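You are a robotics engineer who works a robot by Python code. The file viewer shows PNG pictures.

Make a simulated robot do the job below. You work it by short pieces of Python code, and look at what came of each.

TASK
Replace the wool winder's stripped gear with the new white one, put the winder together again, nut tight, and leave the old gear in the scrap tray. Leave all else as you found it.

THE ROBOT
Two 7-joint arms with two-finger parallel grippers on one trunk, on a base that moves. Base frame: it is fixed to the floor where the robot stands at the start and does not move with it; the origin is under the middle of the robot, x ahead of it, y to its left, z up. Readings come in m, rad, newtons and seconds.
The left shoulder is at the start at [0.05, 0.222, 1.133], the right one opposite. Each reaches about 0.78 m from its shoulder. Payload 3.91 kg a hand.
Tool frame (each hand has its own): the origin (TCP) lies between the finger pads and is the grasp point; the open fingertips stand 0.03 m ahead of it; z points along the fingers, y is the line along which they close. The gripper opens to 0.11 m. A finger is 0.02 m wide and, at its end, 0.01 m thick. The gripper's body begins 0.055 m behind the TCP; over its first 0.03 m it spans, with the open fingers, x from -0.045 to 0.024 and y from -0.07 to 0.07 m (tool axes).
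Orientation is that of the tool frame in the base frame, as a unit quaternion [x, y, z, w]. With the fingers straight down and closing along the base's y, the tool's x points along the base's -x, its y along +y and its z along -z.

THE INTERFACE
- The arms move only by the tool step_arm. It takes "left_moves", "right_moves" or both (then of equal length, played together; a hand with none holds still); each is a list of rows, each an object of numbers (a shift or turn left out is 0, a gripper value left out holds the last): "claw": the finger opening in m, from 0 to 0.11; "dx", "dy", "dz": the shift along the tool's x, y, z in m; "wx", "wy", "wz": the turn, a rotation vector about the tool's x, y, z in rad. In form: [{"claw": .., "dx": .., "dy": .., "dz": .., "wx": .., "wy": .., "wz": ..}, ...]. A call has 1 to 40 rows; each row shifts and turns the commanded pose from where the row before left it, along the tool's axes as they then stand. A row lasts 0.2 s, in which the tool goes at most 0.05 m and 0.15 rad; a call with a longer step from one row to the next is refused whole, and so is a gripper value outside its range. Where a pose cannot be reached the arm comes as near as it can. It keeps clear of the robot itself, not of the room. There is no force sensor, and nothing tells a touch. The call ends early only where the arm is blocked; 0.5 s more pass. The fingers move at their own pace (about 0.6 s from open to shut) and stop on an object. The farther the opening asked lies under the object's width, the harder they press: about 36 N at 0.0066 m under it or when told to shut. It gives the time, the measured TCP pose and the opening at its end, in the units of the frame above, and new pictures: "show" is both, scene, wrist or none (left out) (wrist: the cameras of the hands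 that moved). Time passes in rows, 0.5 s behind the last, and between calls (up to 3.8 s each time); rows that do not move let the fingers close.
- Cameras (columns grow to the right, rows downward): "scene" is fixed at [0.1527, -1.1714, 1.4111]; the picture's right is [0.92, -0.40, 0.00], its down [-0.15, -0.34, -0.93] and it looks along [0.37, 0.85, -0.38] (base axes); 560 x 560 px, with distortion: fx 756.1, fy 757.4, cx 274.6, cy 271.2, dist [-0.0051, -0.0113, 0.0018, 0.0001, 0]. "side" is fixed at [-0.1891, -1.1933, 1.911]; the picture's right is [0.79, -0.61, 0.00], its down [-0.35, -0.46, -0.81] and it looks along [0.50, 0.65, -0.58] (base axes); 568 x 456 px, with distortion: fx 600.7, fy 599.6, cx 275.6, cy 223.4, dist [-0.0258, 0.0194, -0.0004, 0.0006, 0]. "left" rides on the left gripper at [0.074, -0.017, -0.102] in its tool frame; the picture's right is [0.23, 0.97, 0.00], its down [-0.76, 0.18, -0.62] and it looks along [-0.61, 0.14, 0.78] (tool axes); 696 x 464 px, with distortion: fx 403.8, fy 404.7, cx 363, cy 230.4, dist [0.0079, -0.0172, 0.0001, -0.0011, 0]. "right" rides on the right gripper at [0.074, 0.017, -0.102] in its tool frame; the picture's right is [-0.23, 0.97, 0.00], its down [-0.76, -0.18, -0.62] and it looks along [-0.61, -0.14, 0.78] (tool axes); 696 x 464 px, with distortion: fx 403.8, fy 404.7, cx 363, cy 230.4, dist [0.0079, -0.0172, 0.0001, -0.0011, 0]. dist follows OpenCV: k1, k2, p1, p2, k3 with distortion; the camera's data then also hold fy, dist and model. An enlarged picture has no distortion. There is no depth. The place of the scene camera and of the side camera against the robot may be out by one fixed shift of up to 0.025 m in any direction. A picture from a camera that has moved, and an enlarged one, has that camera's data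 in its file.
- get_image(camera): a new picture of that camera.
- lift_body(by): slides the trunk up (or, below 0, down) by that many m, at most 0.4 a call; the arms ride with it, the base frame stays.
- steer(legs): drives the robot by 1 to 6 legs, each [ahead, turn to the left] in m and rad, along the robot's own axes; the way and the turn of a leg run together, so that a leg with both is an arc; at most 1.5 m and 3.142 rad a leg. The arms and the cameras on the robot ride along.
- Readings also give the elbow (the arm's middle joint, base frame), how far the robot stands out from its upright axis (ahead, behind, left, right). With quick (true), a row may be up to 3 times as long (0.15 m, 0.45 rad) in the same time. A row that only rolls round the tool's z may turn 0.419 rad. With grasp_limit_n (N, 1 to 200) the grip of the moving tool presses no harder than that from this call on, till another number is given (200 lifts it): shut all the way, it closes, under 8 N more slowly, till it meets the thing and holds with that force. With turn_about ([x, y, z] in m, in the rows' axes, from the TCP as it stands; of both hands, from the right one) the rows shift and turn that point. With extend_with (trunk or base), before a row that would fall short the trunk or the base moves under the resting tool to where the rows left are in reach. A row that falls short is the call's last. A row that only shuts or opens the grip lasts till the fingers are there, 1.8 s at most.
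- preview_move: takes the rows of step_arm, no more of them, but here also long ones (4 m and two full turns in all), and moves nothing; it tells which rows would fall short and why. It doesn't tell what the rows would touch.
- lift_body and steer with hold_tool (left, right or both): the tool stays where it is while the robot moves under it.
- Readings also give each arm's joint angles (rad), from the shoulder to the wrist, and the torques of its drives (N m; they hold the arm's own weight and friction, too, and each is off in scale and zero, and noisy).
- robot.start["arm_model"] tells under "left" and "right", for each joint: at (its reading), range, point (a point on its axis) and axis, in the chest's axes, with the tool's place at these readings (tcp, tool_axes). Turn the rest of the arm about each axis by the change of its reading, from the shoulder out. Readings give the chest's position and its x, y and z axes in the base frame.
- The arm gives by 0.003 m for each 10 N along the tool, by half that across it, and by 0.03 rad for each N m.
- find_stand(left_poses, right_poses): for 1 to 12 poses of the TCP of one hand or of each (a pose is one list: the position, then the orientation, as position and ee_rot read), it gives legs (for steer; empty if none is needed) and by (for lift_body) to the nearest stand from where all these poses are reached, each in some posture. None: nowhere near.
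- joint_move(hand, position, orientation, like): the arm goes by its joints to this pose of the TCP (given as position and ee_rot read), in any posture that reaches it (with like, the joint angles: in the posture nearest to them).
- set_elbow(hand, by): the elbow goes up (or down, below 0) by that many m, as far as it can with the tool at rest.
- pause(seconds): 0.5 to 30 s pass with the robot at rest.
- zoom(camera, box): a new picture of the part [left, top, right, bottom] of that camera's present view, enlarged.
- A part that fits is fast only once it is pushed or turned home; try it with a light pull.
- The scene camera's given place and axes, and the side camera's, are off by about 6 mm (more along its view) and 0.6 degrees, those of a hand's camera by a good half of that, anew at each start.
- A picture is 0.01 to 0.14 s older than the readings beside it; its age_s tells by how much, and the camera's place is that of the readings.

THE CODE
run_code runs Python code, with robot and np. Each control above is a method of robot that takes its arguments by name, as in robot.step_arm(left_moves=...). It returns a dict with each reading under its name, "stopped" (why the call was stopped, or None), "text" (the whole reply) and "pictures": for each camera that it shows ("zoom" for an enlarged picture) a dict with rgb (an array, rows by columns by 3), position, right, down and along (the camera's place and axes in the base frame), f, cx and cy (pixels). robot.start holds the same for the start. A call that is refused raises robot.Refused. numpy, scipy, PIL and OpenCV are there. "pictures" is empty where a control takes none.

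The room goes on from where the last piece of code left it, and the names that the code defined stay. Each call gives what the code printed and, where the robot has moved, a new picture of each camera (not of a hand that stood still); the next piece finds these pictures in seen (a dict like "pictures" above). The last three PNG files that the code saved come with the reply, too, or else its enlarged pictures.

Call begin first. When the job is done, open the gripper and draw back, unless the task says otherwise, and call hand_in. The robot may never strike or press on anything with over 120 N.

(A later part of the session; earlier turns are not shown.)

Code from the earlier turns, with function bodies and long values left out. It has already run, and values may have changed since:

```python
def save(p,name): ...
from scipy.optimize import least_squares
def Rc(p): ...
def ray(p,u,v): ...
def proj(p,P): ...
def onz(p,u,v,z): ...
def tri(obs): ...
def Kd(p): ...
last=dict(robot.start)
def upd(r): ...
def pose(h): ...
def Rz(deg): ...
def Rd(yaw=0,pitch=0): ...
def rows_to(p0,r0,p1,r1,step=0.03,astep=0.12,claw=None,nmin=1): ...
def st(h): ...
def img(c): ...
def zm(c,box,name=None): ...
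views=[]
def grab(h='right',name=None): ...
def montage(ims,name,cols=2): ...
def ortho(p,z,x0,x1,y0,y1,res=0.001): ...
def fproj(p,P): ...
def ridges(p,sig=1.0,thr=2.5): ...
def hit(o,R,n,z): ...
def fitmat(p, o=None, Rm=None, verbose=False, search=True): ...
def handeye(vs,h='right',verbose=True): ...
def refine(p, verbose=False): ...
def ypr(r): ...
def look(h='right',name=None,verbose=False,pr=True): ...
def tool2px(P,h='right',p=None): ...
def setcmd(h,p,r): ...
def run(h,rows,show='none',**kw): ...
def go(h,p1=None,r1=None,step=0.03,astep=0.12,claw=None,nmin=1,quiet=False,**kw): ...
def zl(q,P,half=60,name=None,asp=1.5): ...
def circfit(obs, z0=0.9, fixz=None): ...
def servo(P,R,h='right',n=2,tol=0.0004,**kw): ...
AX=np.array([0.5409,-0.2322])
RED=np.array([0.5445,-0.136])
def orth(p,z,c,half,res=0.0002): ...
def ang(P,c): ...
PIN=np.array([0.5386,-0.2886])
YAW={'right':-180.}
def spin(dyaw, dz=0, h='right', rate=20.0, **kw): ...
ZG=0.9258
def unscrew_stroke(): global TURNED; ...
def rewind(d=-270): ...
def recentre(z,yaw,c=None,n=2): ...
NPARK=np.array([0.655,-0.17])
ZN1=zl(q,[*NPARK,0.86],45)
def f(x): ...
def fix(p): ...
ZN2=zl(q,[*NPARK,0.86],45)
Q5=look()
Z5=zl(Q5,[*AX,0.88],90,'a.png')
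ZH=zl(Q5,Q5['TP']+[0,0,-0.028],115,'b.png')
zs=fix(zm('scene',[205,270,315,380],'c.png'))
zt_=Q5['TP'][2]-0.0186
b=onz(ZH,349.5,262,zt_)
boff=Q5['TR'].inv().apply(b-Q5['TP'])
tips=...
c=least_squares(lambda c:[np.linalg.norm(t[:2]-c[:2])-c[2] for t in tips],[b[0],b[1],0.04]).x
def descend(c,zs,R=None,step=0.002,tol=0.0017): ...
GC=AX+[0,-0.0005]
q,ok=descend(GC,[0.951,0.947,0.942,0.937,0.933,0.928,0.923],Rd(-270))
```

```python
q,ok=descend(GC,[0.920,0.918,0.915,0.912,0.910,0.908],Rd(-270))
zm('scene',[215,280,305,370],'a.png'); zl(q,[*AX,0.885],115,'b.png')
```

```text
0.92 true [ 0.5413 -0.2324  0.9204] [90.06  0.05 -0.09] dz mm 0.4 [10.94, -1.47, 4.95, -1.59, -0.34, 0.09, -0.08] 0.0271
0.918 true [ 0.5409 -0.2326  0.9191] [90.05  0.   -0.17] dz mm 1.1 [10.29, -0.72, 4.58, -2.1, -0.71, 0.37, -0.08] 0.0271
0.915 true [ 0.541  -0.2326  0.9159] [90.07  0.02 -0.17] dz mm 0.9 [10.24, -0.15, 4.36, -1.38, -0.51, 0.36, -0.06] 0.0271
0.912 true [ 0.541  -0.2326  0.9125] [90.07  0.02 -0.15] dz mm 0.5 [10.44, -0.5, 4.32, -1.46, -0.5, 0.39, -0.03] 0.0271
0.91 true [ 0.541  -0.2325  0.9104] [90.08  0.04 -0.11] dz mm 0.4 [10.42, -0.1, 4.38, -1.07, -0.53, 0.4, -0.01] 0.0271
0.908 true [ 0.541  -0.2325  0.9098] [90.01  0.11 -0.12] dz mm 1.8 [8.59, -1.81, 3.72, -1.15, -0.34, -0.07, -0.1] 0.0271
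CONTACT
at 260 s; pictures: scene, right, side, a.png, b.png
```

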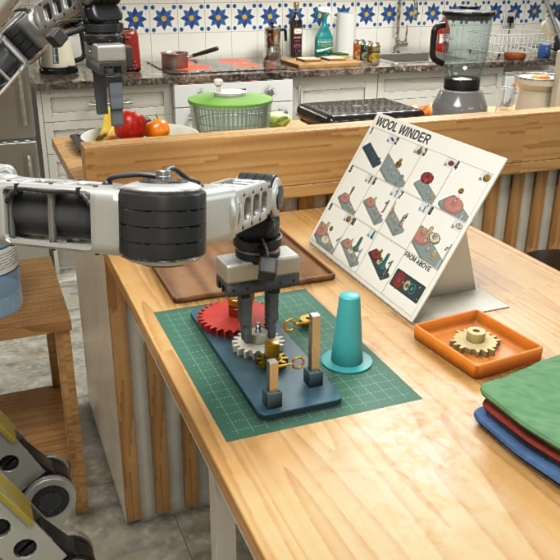

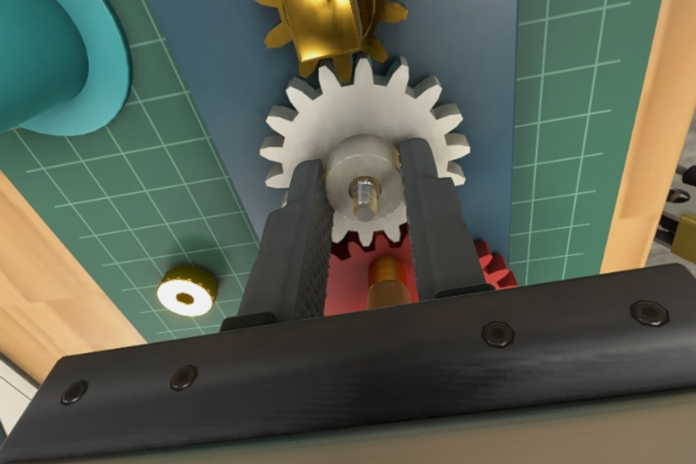

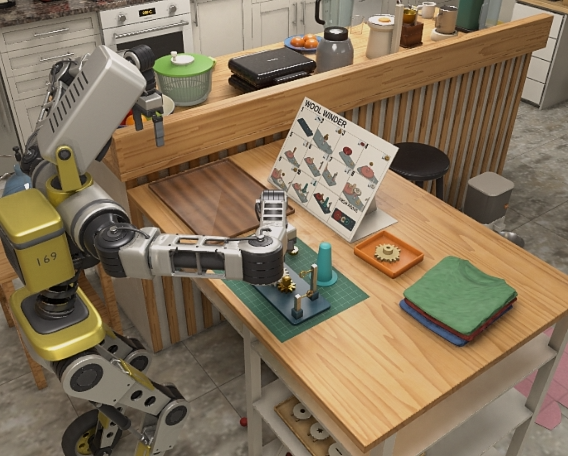

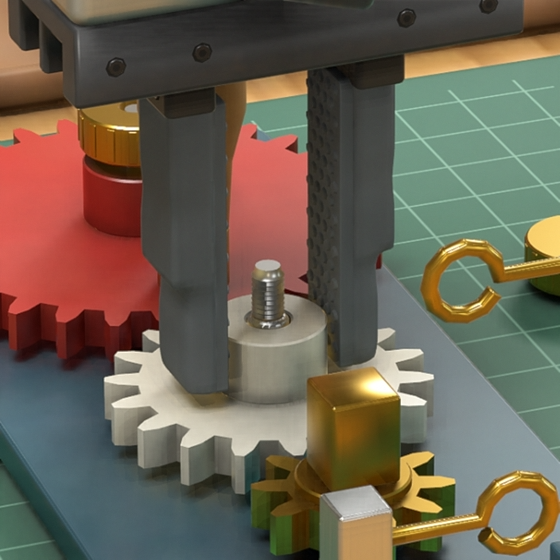

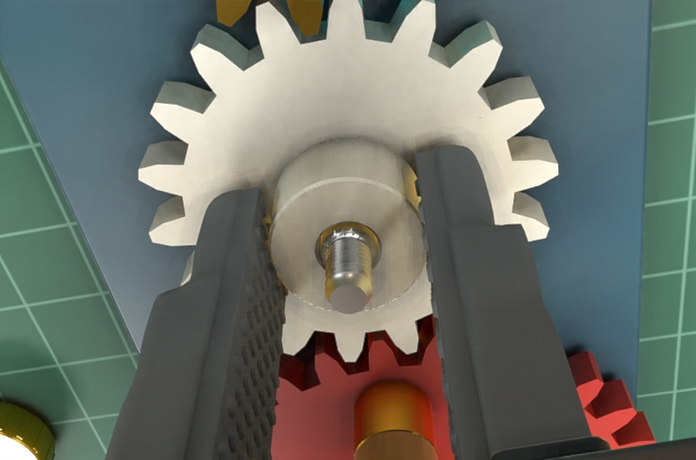

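```python
go('right',[*GC,0.910],quiet=True)
run('right',[dict(claw=0.04)]); run('right',[{}])
go('right',[*GC,0.94],step=0.008,quiet=True)
go('right',[*GC,1.01],step=0.02,quiet=True)
q=look(); zl(q,[*AX,0.88],90,'c.png')
spin(180)
go('right',[*NPARK,1.01],Rd(-90),step=0.025,quiet=True)
go('right',[*NPARK,0.92],step=0.015,quiet=True)
QN3=look(); ZN3=zl(QN3,[*NPARK,0.862],55,'a.png')
zn=fix(zm('scene',[280,295,330,345]))
montage([ZN1['rgb'],ZN2['rgb'],zn['rgb']],'b.png',3)
```

```text
true [ 0.5409 -0.232   1.0099] [89.99  0.14 -0.15]  read [ 0.5412 -0.231   1.0102] [89.92  0.24 -0.08]
true [ 0.6546 -0.1715  0.9191] [-89.99   0.01   0.07]  read [ 0.6552 -0.17    0.9192] [-90.16   0.     0.  ]
at 269 s; pictures: scene, right, side, c.png, a.png
```

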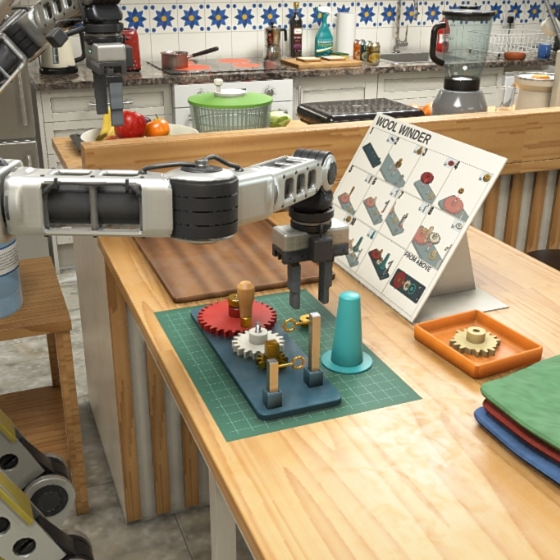

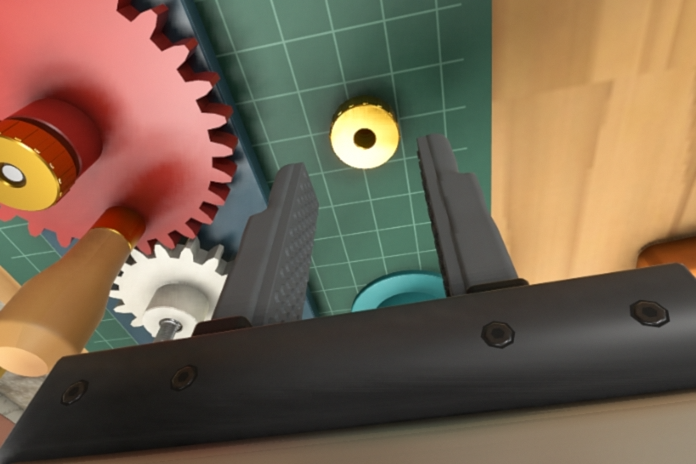

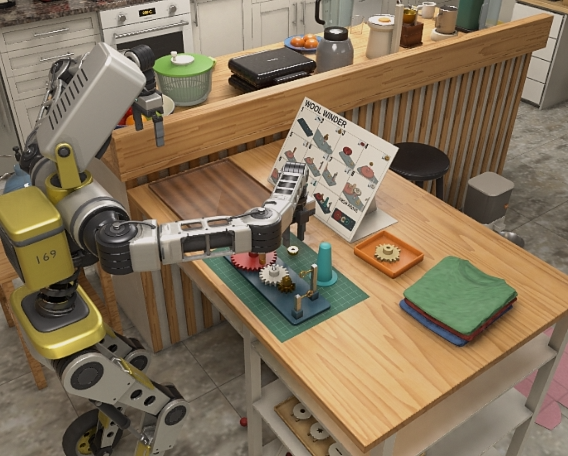

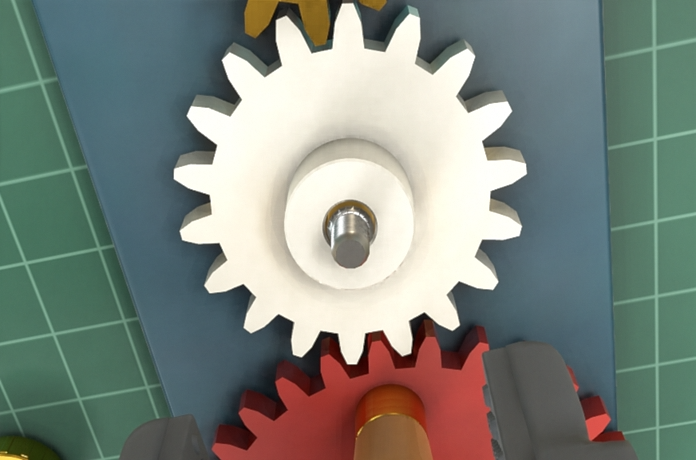

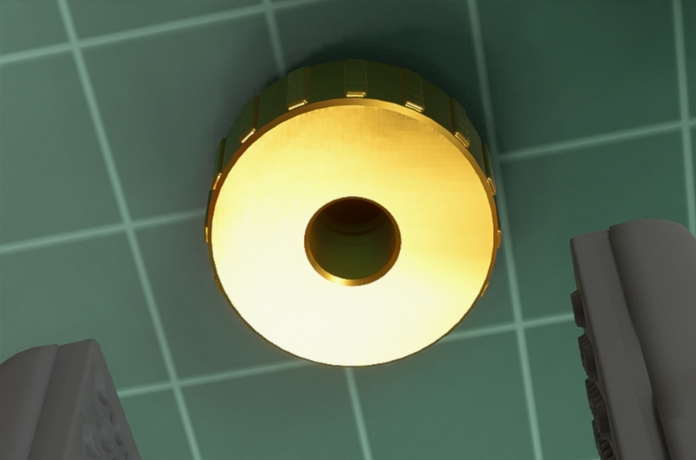

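```python
vv=[v for v in views if abs(v['tp'][2]-0.9098)<0.003 and abs(v['tp'][0]-0.541)<0.003][-1]
vq=refine(vv)
N,e=tri([(ZN3,352.5,241),(vq,185.5,298.5)]); print(N,e)
for z in (0.860,0.862,0.864,0.866):
    print(z,circfit([(ZN3,[(211,240),(499,236),(355,98),(353,366),(252,140),(456,140),(255,330),(455,326)])],z,z))
montage([ZN2['rgb'],zn['rgb']],'b.png',2)
```

```text
[ 0.655  -0.1698  0.8643] [0.0003 0.0003]
0.86 (array([ 0.655 , -0.1719,  0.86  ,  0.0148]), np.float64(0.15))
0.862 (array([ 0.6552, -0.171 ,  1.9583,  0.0146]), np.float64(0.15))
0.864 (array([ 0.6554, -0.1701,  0.8637,  0.0144]), np.float64(0.14))
0.866 (array([ 0.6556, -0.1691,  0.8658,  0.0143]), np.float64(0.14))
at 269 s; pictures: b.png
```

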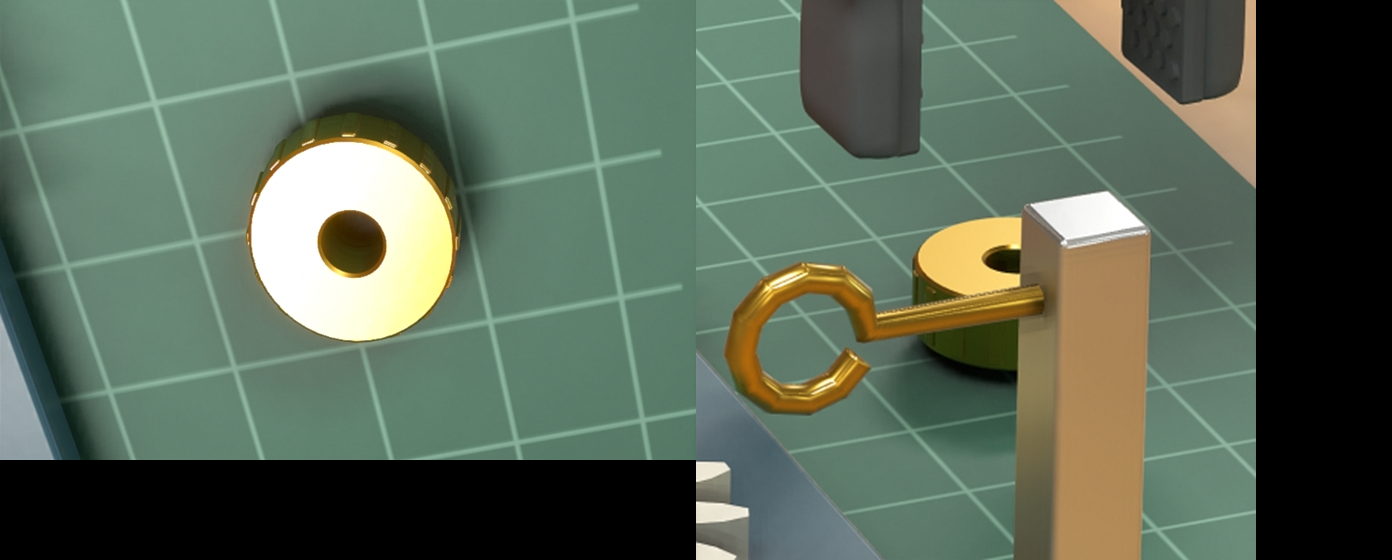

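```python
NC=np.array([0.6552,-0.1699])
setcmd('right',QN3['TP'],QN3['TR'])
go('right',[*NC,0.895],Rd(-90),step=0.008,quiet=True); q=look()
setcmd('right',q['TP'],q['TR'])
go('right',[*NC,0.8825],Rd(-90),step=0.004,quiet=True); q=look()
if np.linalg.norm(q['TP'][:2]-NC)>0.0005:
    setcmd('right',q['TP'],q['TR']); go('right',[*NC,0.8825],Rd(-90),quiet=True); q=look()
run('right',[dict(claw=0.0)],grasp_limit_n=25); run('right',[{}]); st('right'); qn=look()
go('right',[*NC,0.90],step=0.004,quiet=True); q=look(); ZNH=zl(q,q['TP']+[0,0,-0.018],55,'a.png')
```

```text
true [ 0.6557 -0.1698  0.8962] [-90.02   0.04   0.13]  read [ 0.6567 -0.1702  0.8962] [-90.16   0.     0.  ]
true [ 0.6553 -0.1697  0.8824] [-90.     0.06   0.05]  read [ 0.6566 -0.1706  0.8824] [-90.16   0.     0.  ]
right t 272.7 p [ 0.6564 -0.1702  0.8822] ypr [-90.    -0.49  -0.16] gap 0.0276 q [ 1.49  0.46 -1.67  1.16 -1.58  1.43 -0.87] tau [14.77, -1.19, 4.62, -0.23, 0.04, -0.07, -0.05] stop None
true [ 0.6551 -0.1694  0.8822] [-89.98  -0.36  -0.19]  read [ 0.6564 -0.1702  0.8822] [-90.    -0.49  -0.16]
true [ 0.6558 -0.1699  0.8991] [-89.96  -0.37  -0.14]  read [ 0.6554 -0.1698  0.9006] [-90.    -0.49  -0.16]
at 274 s; pictures: scene, right, side, a.png
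```

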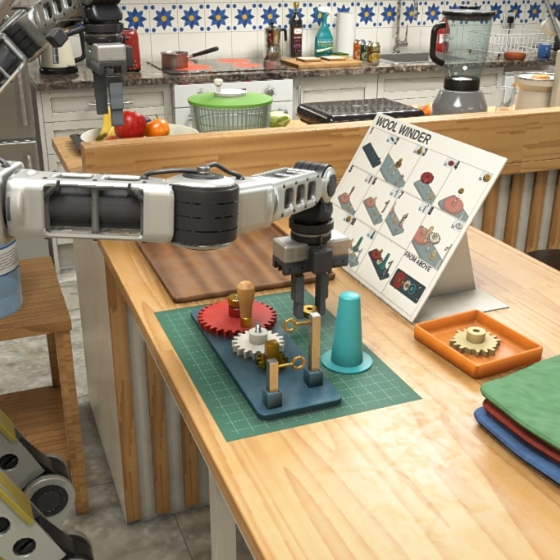

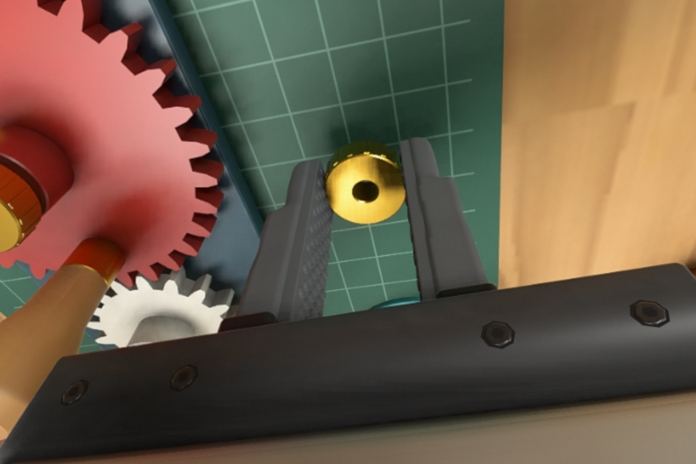

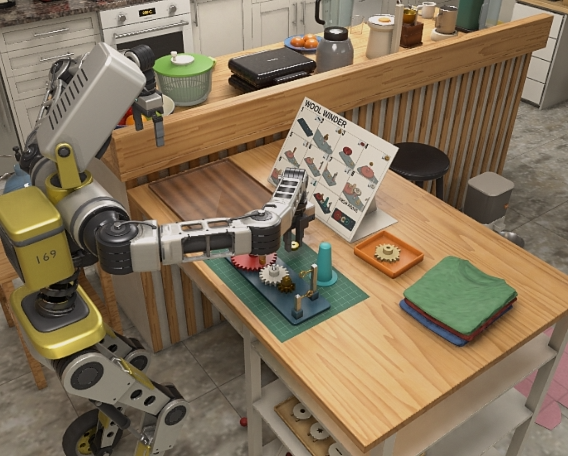

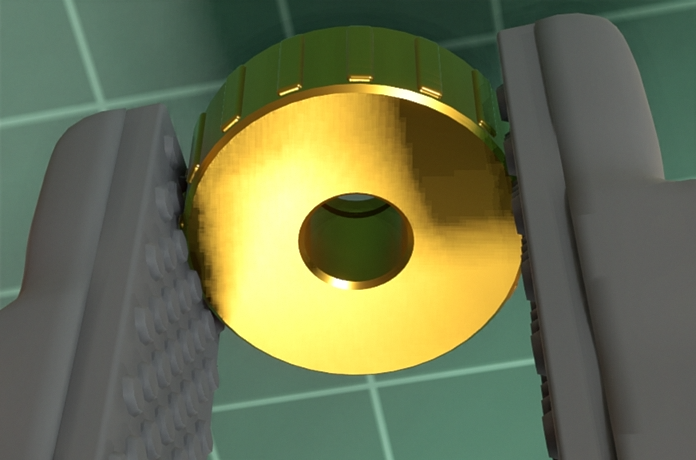

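```python
b=onz(ZNH,356,241,q['TP'][2]-0.0179); noff=q['TR'].inv().apply(b-q['TP']); print('nut in tool',noff)
setcmd('right',q['TP'],q['TR'])
go('right',[*NC,1.01],Rd(-90),step=0.012,quiet=True)
go('right',[*AX,1.01],step=0.015,quiet=True)
spin(90,rate=12)
o=Rd(0).apply([noff[0],noff[1],0])[:2]; NT=AX-o; print(NT)
go('right',[*NT,0.96],Rd(0),step=0.012,quiet=True); q=look(); setcmd('right',q['TP'],q['TR'])
go('right',[*NT,0.943],Rd(0),step=0.004,quiet=True); q=recentre(0.943,0,NT); st('right')
zm('scene',[230,295,290,355],'a.png'); zl(q,[*AX,0.91],70,'b.png')
```

```text
nut in tool [-0.0008  0.0003  0.0179]
[ 0.5401 -0.2325]
true [ 0.5397 -0.2318  0.9605] [-0.09  0.32  0.22]  read [ 0.5391 -0.2331  0.9601] [-0.23  0.23  0.23]
centred [ 0.5402 -0.2324  0.9433] [ 0.04 -0.06  0.13]
right t 284.2 p [ 0.5403 -0.2319  0.9438] ypr [-0.34 -0.11  0.  ] gap 0.0276 q [ 1.59  0.92 -1.61  1.83 -1.56  1.55 -2.23] tau [11.29, -1.38, 5.42, -0.57, 0.07, 0.01, -0.02] stop None
at 284 s; pictures: scene, right, side, a.png, b.png
```

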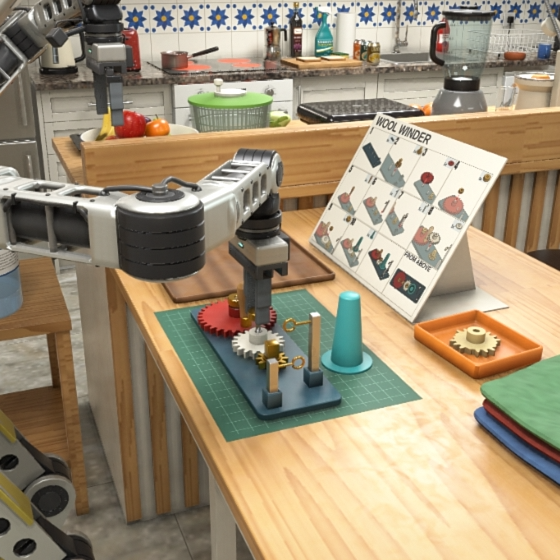

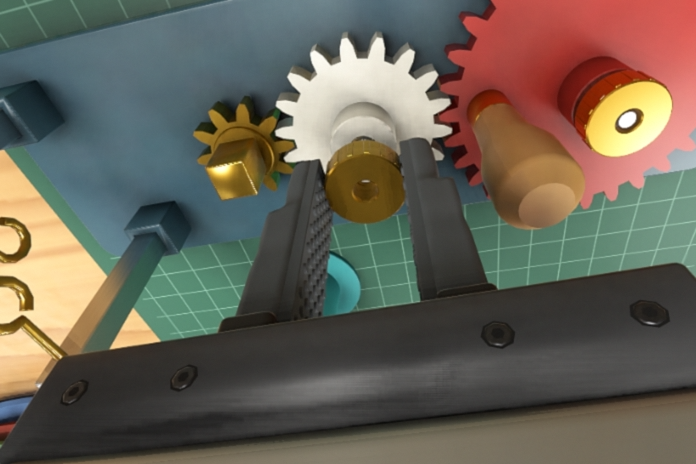

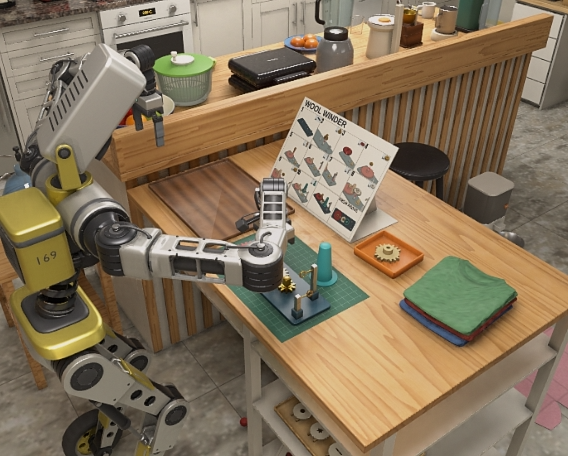

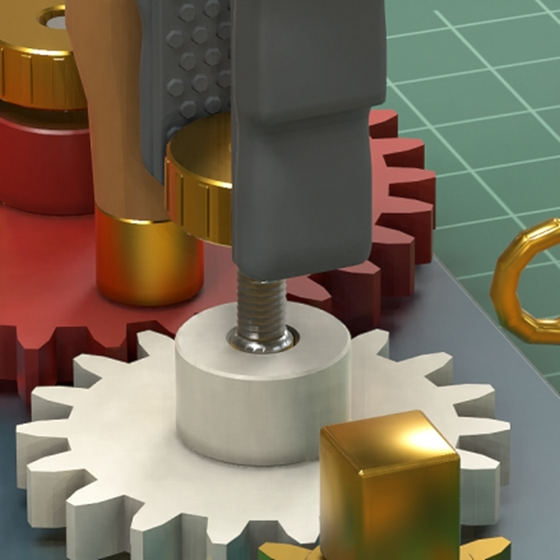

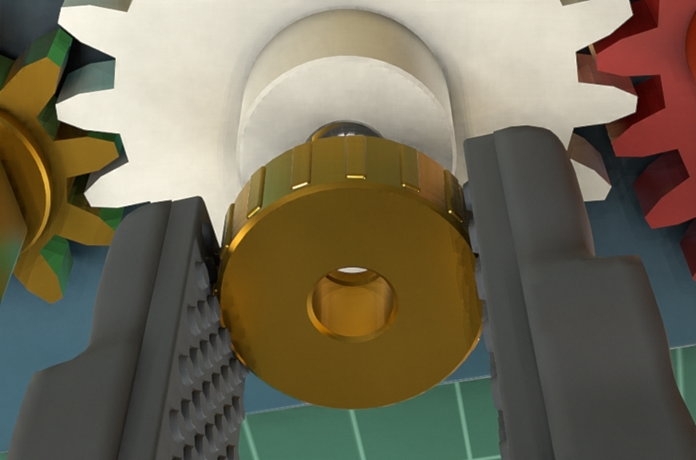

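```python
NT=np.array([0.5405,-0.2324])
setcmd('right',q['TP'],q['TR'])
q,ok=descend(NT,[0.940,0.938,0.936,0.934,0.932,0.9305,0.929,0.928],Rd(0),tol=0.0015)
zm('scene',[230,295,290,355],'a.png'); zl(q,[*AX,0.91],70,'b.png')
```

```text
0.94 true [ 0.5413 -0.2325  0.9398] [-0.21  0.07 -0.23] dz mm -0.2 [10.81, -1.24, 5.1, -0.44, -0.02, 0.06, -0.01] 0.0276
0.938 true [ 0.5412 -0.2325  0.9377] [-0.22  0.11 -0.32] dz mm -0.3 [10.7, -1.27, 5.07, -0.48, -0.02, -0.08, -0.05] 0.0276
0.936 true [ 0.5412 -0.2325  0.9363] [-0.22  0.14 -0.3 ] dz mm 0.3 [10.59, -1.29, 5.1, -0.35, -0.12, -0.13, -0.01] 0.0276
0.934 true [ 0.5412 -0.2324  0.9346] [-0.22  0.12 -0.32] dz mm 0.6 [10.59, -1.22, 5.09, -0.42, -0.02, -0.08, -0.04] 0.0276
0.932 true [ 0.5409 -0.2323  0.9317] [-0.22  0.17 -0.33] dz mm -0.3 [10.76, -0.99, 5.35, -0.36, -0.07, -0.13, -0.04] 0.0276
0.9305 true [ 0.5405 -0.2323  0.9303] [-0.24  0.2  -0.34] dz mm -0.2 [11.05, -1.24, 5.72, 0.07, -0.01, -0.64, -0.06] 0.0277
0.929 true [ 0.5405 -0.2323  0.9303] [-0.24  0.21 -0.35] dz mm 1.3 [9.7, -2.23, 4.99, -0.36, -0.05, -0.62, -0.02] 0.0277
0.928 true [ 0.5405 -0.2323  0.9303] [-0.24  0.19 -0.36] dz mm 2.3 [8.98, -2.04, 4.52, -0.42, -0.05, -0.8, -0.05] 0.0277
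CONTACT
at 289 s; pictures: scene, right, side, a.png, b.png
```

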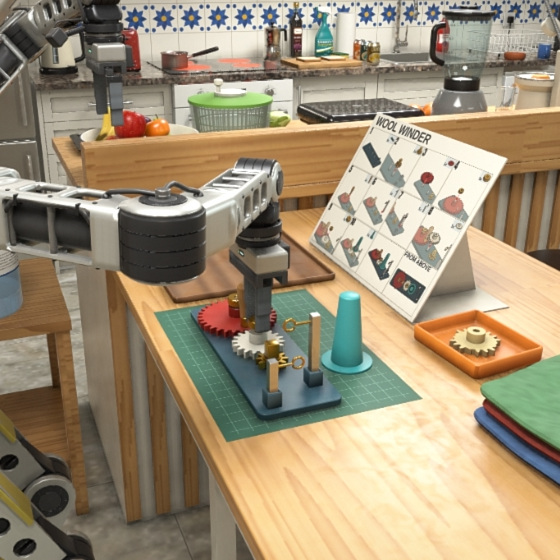

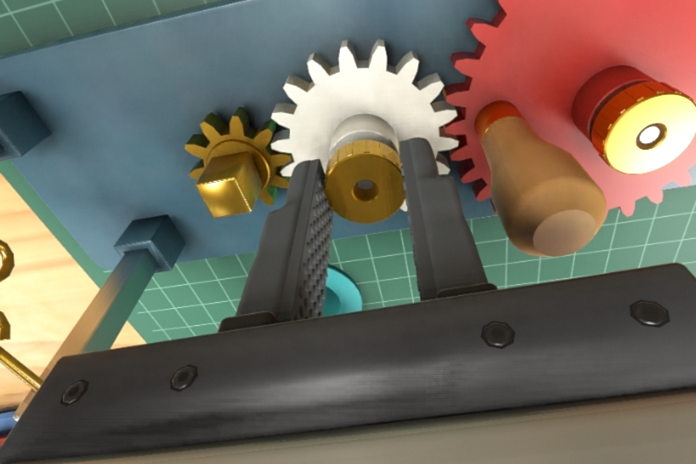

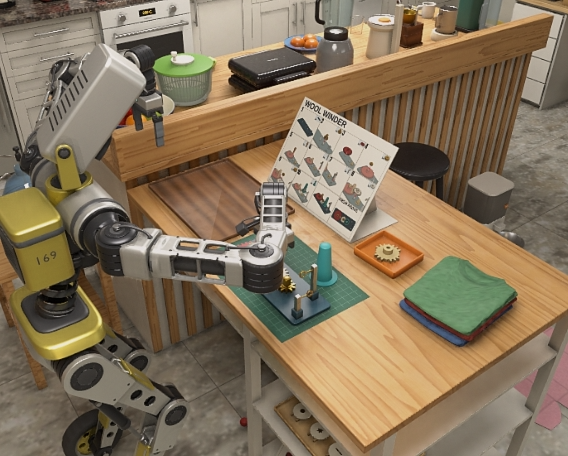

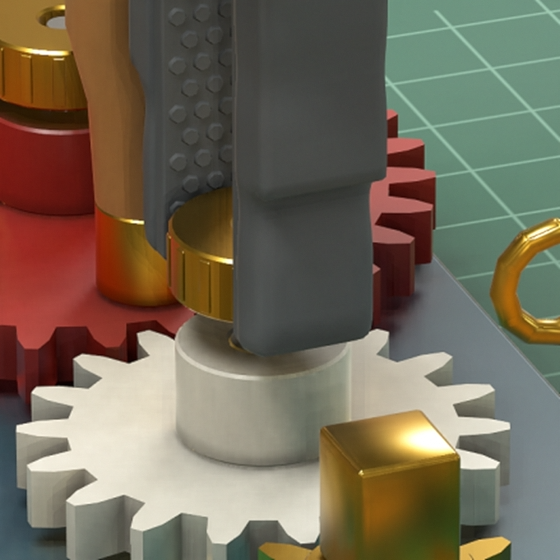

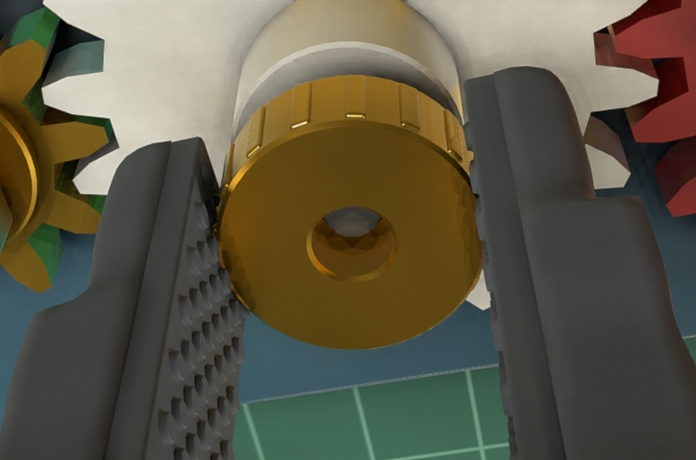

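```python
run('right',[dict(dz=-0.0006)])
YAW['right']=0.
IN=0
for i in range(3):
    spin(-90,dz=-0.00031); IN+=90; q=look(pr=False); print(IN,q['TP'],ypr(q['TR']),last['right_joint torques'],last['right_finger_gap'])
zm('scene',[230,295,290,355],'a.png'); zl(q,[*AX,0.91],70,'b.png')
```

```text
90 [ 0.5407 -0.2316  0.9299] [-89.75  -0.34  -0.1 ] [9.15, -0.19, 4.19, -0.56, -0.06, 0.5, -0.02] 0.0277
180 [ 0.5412 -0.232   0.9295] [-179.93    0.3     0.29] [8.84, -1.04, 4.14, 0.34, 0.39, 0.24, -0.02] 0.0277
270 [ 0.541  -0.2327  0.9291] [90.24  0.39  0.01] [8.66, -1.11, 4.41, 0.79, 0.53, -0.13, -0.01] 0.0277
at 297 s; pictures: scene, right, side, a.png, b.png
```

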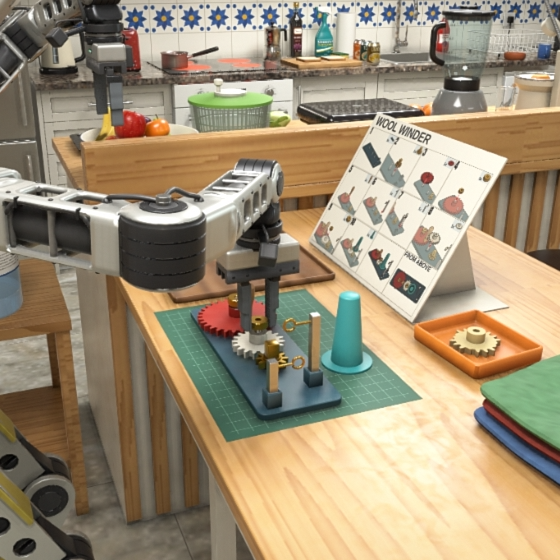

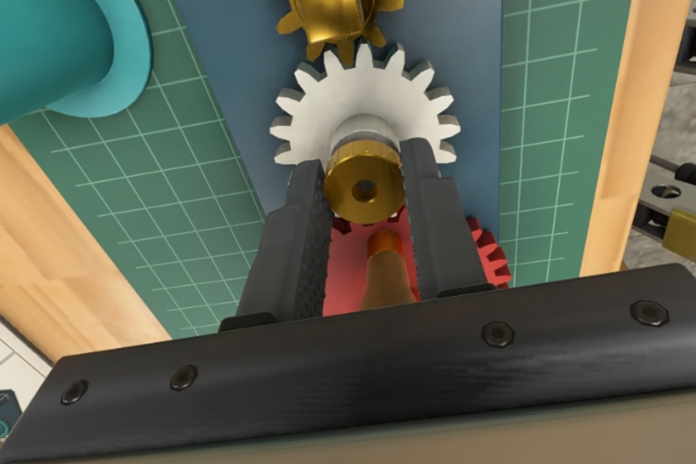

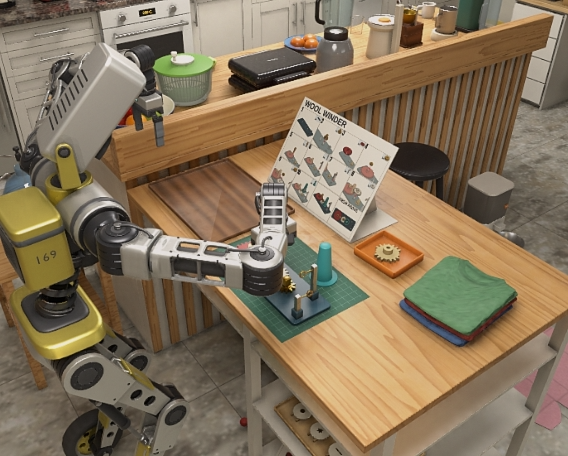

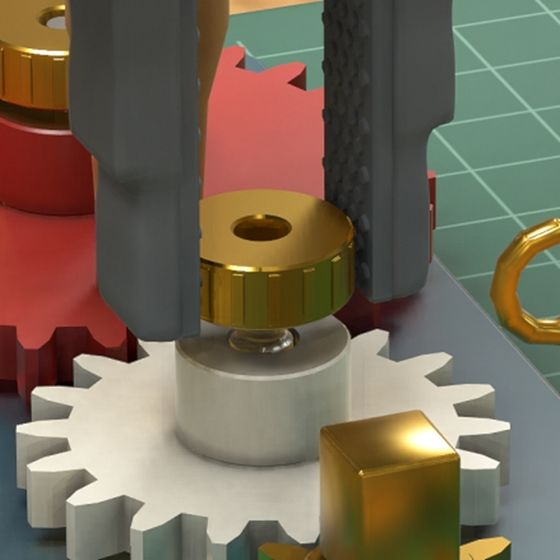

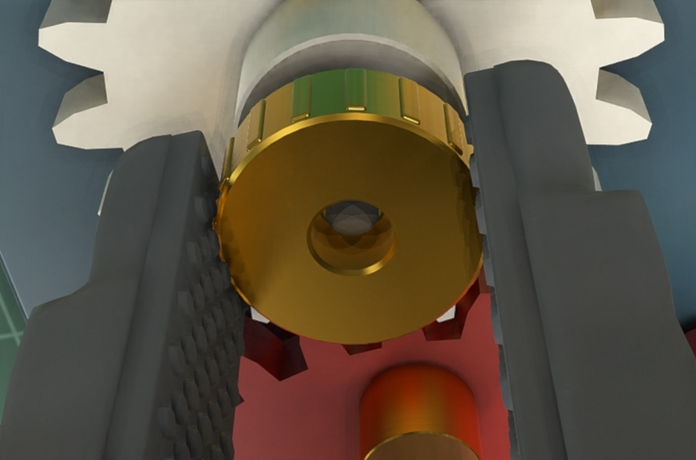

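```python
ims=[]
for k in range(3):
    run('right',[dict(claw=0.038)]); spin(270)
    recentre(ZG+(1440-IN)/360*0.00125,0)
    run('right',[dict(claw=0.0)],grasp_limit_n=25); run('right',[{}])
    spin(-270,dz=-0.00094); IN+=270; q=look(pr=False); print(IN,q['TP'],ypr(q['TR']),last['right_joint torques'],last['right_finger_gap'])
    ims.append(zm('scene',[230,295,290,355])['rgb'])
montage(ims,'a.png',3)
```

```text
centred [ 0.541  -0.2319  0.9301] [ 0.5   0.19 -0.02]
540 [ 0.5411 -0.2321  0.9296] [90.78 -0.24 -0.01] [11.36, -0.96, 6.34, 0.62, 0.09, -0.59, 0.0] 0.0277
centred [ 0.5407 -0.2321  0.9284] [-0.05  0.06 -0.26]
810 [ 0.5411 -0.2326  0.9276] [90.76  0.19  0.04] [11.59, -1.24, 5.96, 0.3, 0.16, -0.36, 0.0] 0.0278
centred [ 0.5405 -0.2319  0.9278] [-0.11 -0.04 -0.3 ]
1080 [ 0.541  -0.2329  0.9275] [90.16  0.12 -0.04] [9.69, -1.34, 4.99, 1.05, 0.56, -0.28, 0.01] 0.0278
at 336 s; pictures: scene, side, a.png
```

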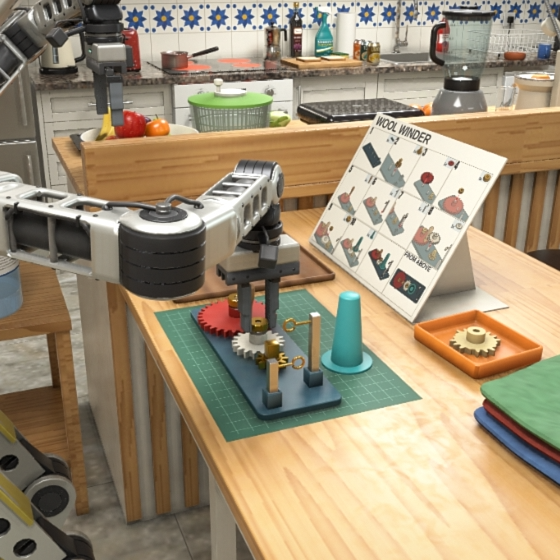

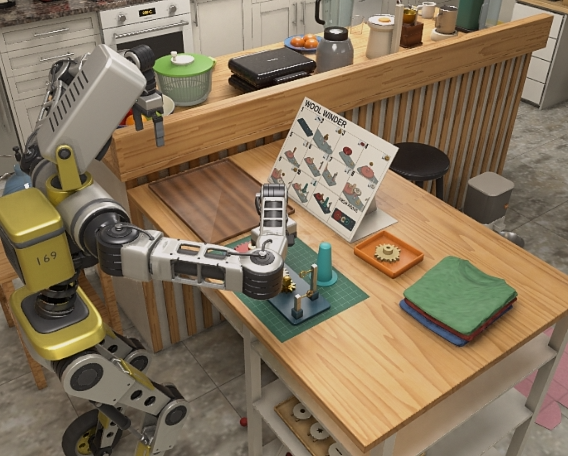

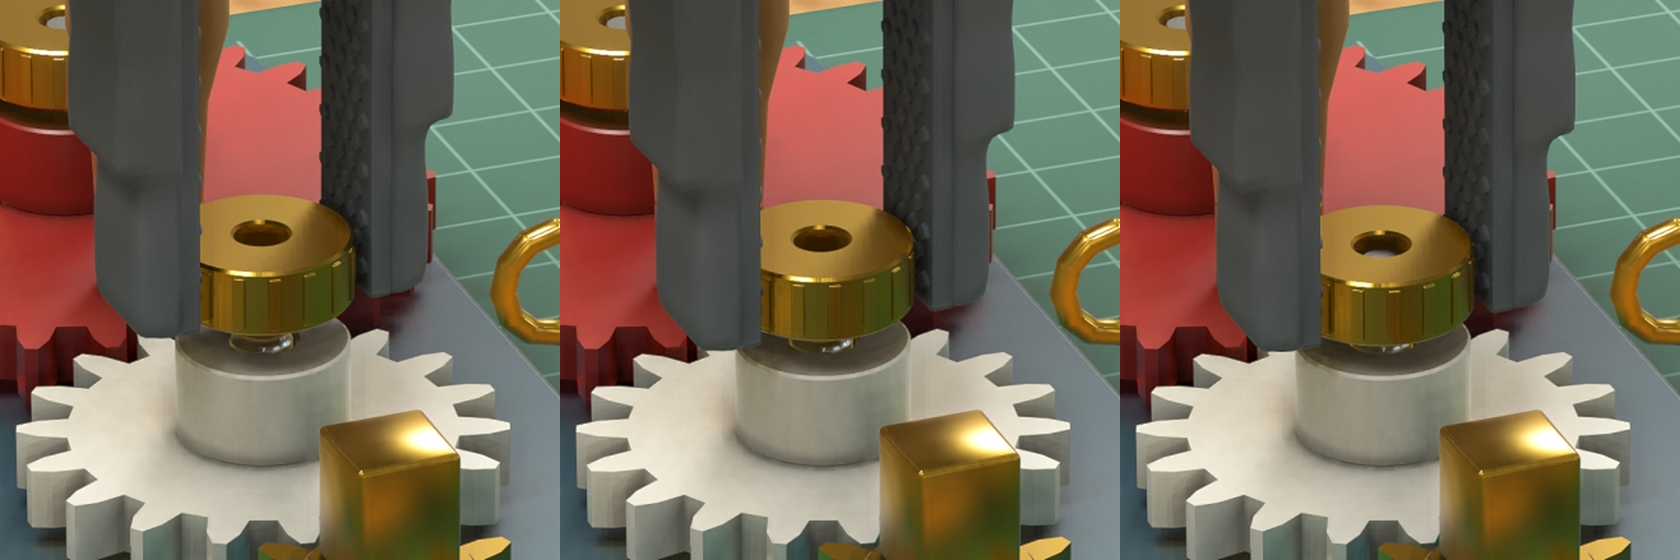

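```python
print(last['right_elbow'])
run('right',[dict(claw=0.038)]); spin(270)
recentre(ZG+(1440-IN)/360*0.00125,0)
run('right',[dict(claw=0.0)],grasp_limit_n=25); run('right',[{}])
spin(-240,dz=-0.00083); IN+=240; q=look(pr=False); print(IN,q['TP'],ypr(q['TR']),last['right_joint torques'],last['right_finger_gap'])
run('right',[dict(claw=0.038)]); spin(240)
recentre(ZG+0.0003,0)
run('right',[dict(claw=0.0)],grasp_limit_n=200); run('right',[{}])
ws=[]; q=look(pr=False); ws.append(zl(q,[*AX,0.905],55)['rgb'])
YAW['right']=0
for i in range(16):
    spin(-10,rate=5); IN+=10; q=look(pr=False); t=last['right_joint torques']
    print(IN,YAW['right'],q['TP'],ypr(q['TR']),t,last['right_finger_gap'])
    if t[6]>0.12: break
ws.append(zl(q,[*AX,0.905],55)['rgb']); montage(ws,'b.png')
zm('scene',[230,295,290,355],'a.png')
```

```text
[0.3473, -0.445, 1.1187]
centred [ 0.5402 -0.2323  0.9268] [ 0.04 -0.07 -0.13]
1320 [ 0.5412 -0.2327  0.9261] [120.66   0.02  -0.27] [10.4, -0.77, 5.4, 0.86, 0.72, 0.55, 0.0] 0.0277
centred [ 0.5406 -0.2321  0.9264] [-0.13 -0.26  0.07]
1330 -10 [ 0.5406 -0.2323  0.9256] [-9.64 -0.06 -0.34] [10.55, -2.1, 5.77, -0.05, 0.13, -0.47, 0.01] 0.0274
1340 -20 [ 0.5405 -0.2323  0.9255] [-19.33  -0.11  -0.29] [10.39, -0.61, 5.48, 0.02, 0.02, -0.12, 0.0] 0.0274
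1350 -30 [ 0.5405 -0.2322  0.9255] [-30.01  -0.11  -0.27] [10.22, -0.84, 5.24, -0.27, 0.01, 0.03, 0.01] 0.0274
1360 -40 [ 0.5405 -0.2322  0.9254] [-40.06  -0.12  -0.26] [10.3, -0.75, 5.21, -0.18, 0.01, 0.02, -0.01] 0.0274
1370 -50 [ 0.5405 -0.2321  0.9254] [-49.79  -0.12  -0.26] [10.32, -0.8, 5.26, -0.2, 0.0, -0.01, 0.01] 0.0274
1380 -60 [ 0.5405 -0.232   0.9253] [-59.86  -0.31  -0.2 ] [10.39, -0.5, 5.31, -0.23, 0.02, 0.05, 0.02] 0.0274
1390 -70 [ 0.5405 -0.232   0.9253] [-69.86  -0.28  -0.13] [10.41, -0.63, 5.35, -0.11, -0.02, -0.06, 0.01] 0.0274
1400 -80 [ 0.5406 -0.2319  0.9253] [-79.79  -0.28  -0.13] [10.27, -0.87, 5.26, -0.13, 0.0, 0.04, 0.0] 0.0274
1410 -90 [ 0.5407 -0.2319  0.9253] [-89.79  -0.25  -0.14] [10.33, -0.94, 5.24, -0.28, -0.01, -0.01, 0.0] 0.0274
1420 -100 [ 0.5407 -0.2318  0.9252] [-99.62  -0.32  -0.07] [10.34, -0.88, 5.25, 0.02, -0.04, 0.0, 0.09] 0.0274
1430 -110 [ 0.5408 -0.2318  0.9252] [-108.83   -0.34    0.05] [10.21, -0.89, 5.3, -0.43, 0.17, -0.02, 0.19] 0.0274
at 362 s; pictures: scene, right, side, b.png, a.png
```

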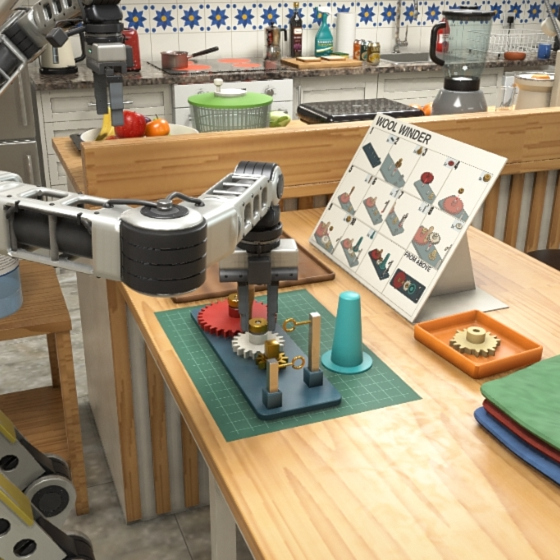

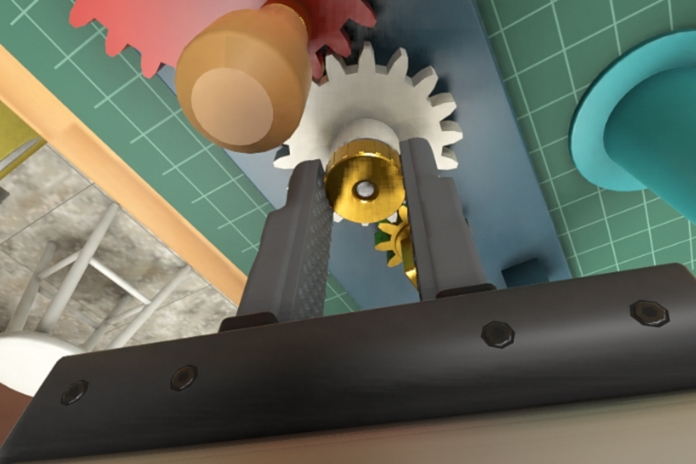

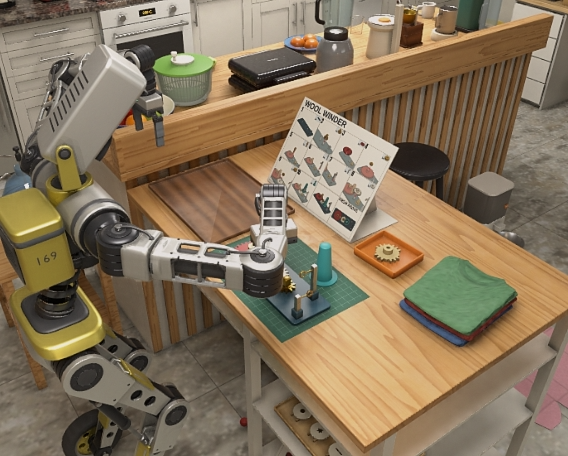

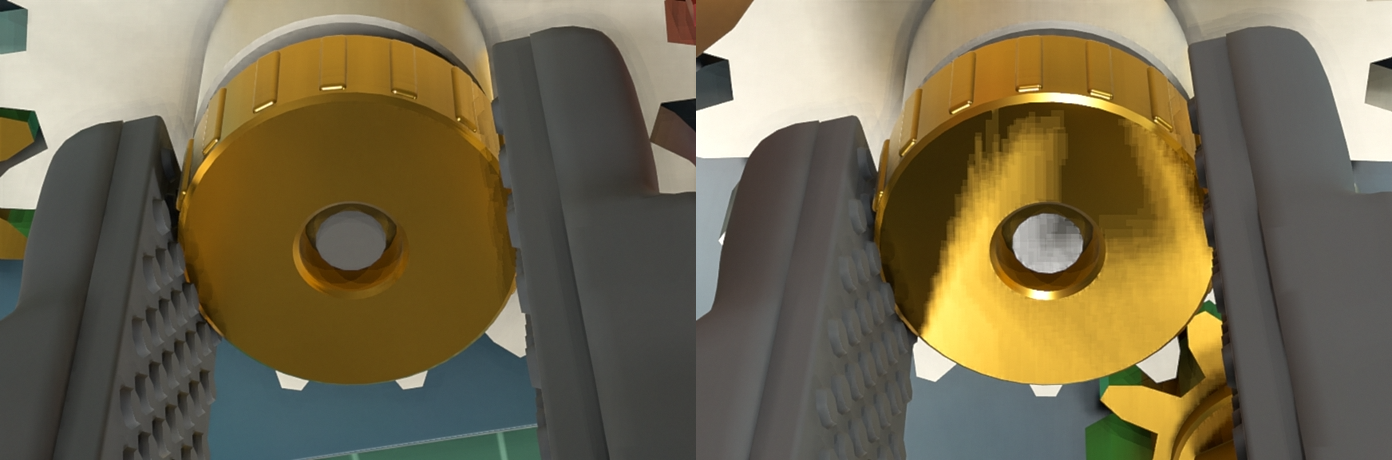

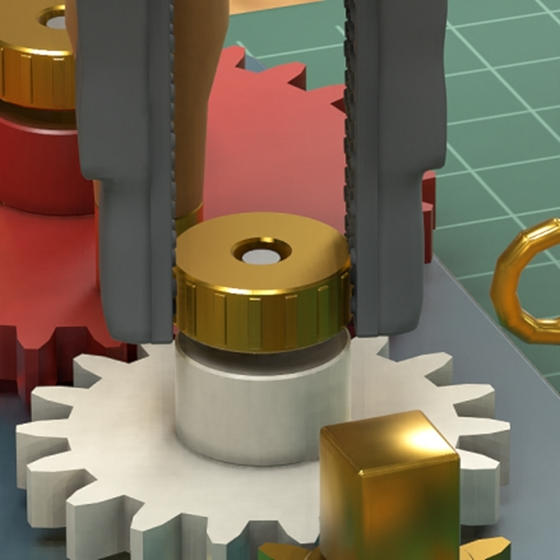

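```python
ws=[]; base0=zm('scene',[185,270,345,430])
for i in range(4):
    spin(-4,rate=2); IN+=4; q=look(pr=False); t=last['right_joint torques']
    print(IN,YAW['right'],q['TP'],ypr(q['TR']),t,last['right_finger_gap']); w=zl(q,[*AX,0.905],55); ws.append(w['rgb'])
montage(ws,'b.png')
base1=zm('scene',[185,270,345,430]); montage([base0['rgb'],base1['rgb']],'a.png')
```

```text
1434 -114 [ 0.5408 -0.2318  0.9252] [-113.22   -0.35   -0.01] [10.27, -0.67, 5.3, -0.38, 0.08, -0.01, 0.24] 0.0274
1438 -118 [ 0.5408 -0.2317  0.9251] [-117.49   -0.34    0.18] [10.36, -0.77, 5.16, -0.57, 0.15, 0.02, 0.27] 0.0274
1442 -122 [ 0.5409 -0.2317  0.9251] [-121.13   -0.34    0.13] [10.36, -0.69, 5.21, -0.46, 0.29, 0.02, 0.31] 0.0277
1446 -126 [ 0.5411 -0.2313  0.9251] [-125.08   -0.3     0.35] [9.72, -0.5, 4.67, 0.0, 0.64, 0.26, 0.47] 0.0275
at 365 s; pictures: scene, right, side, b.png, a.png
```

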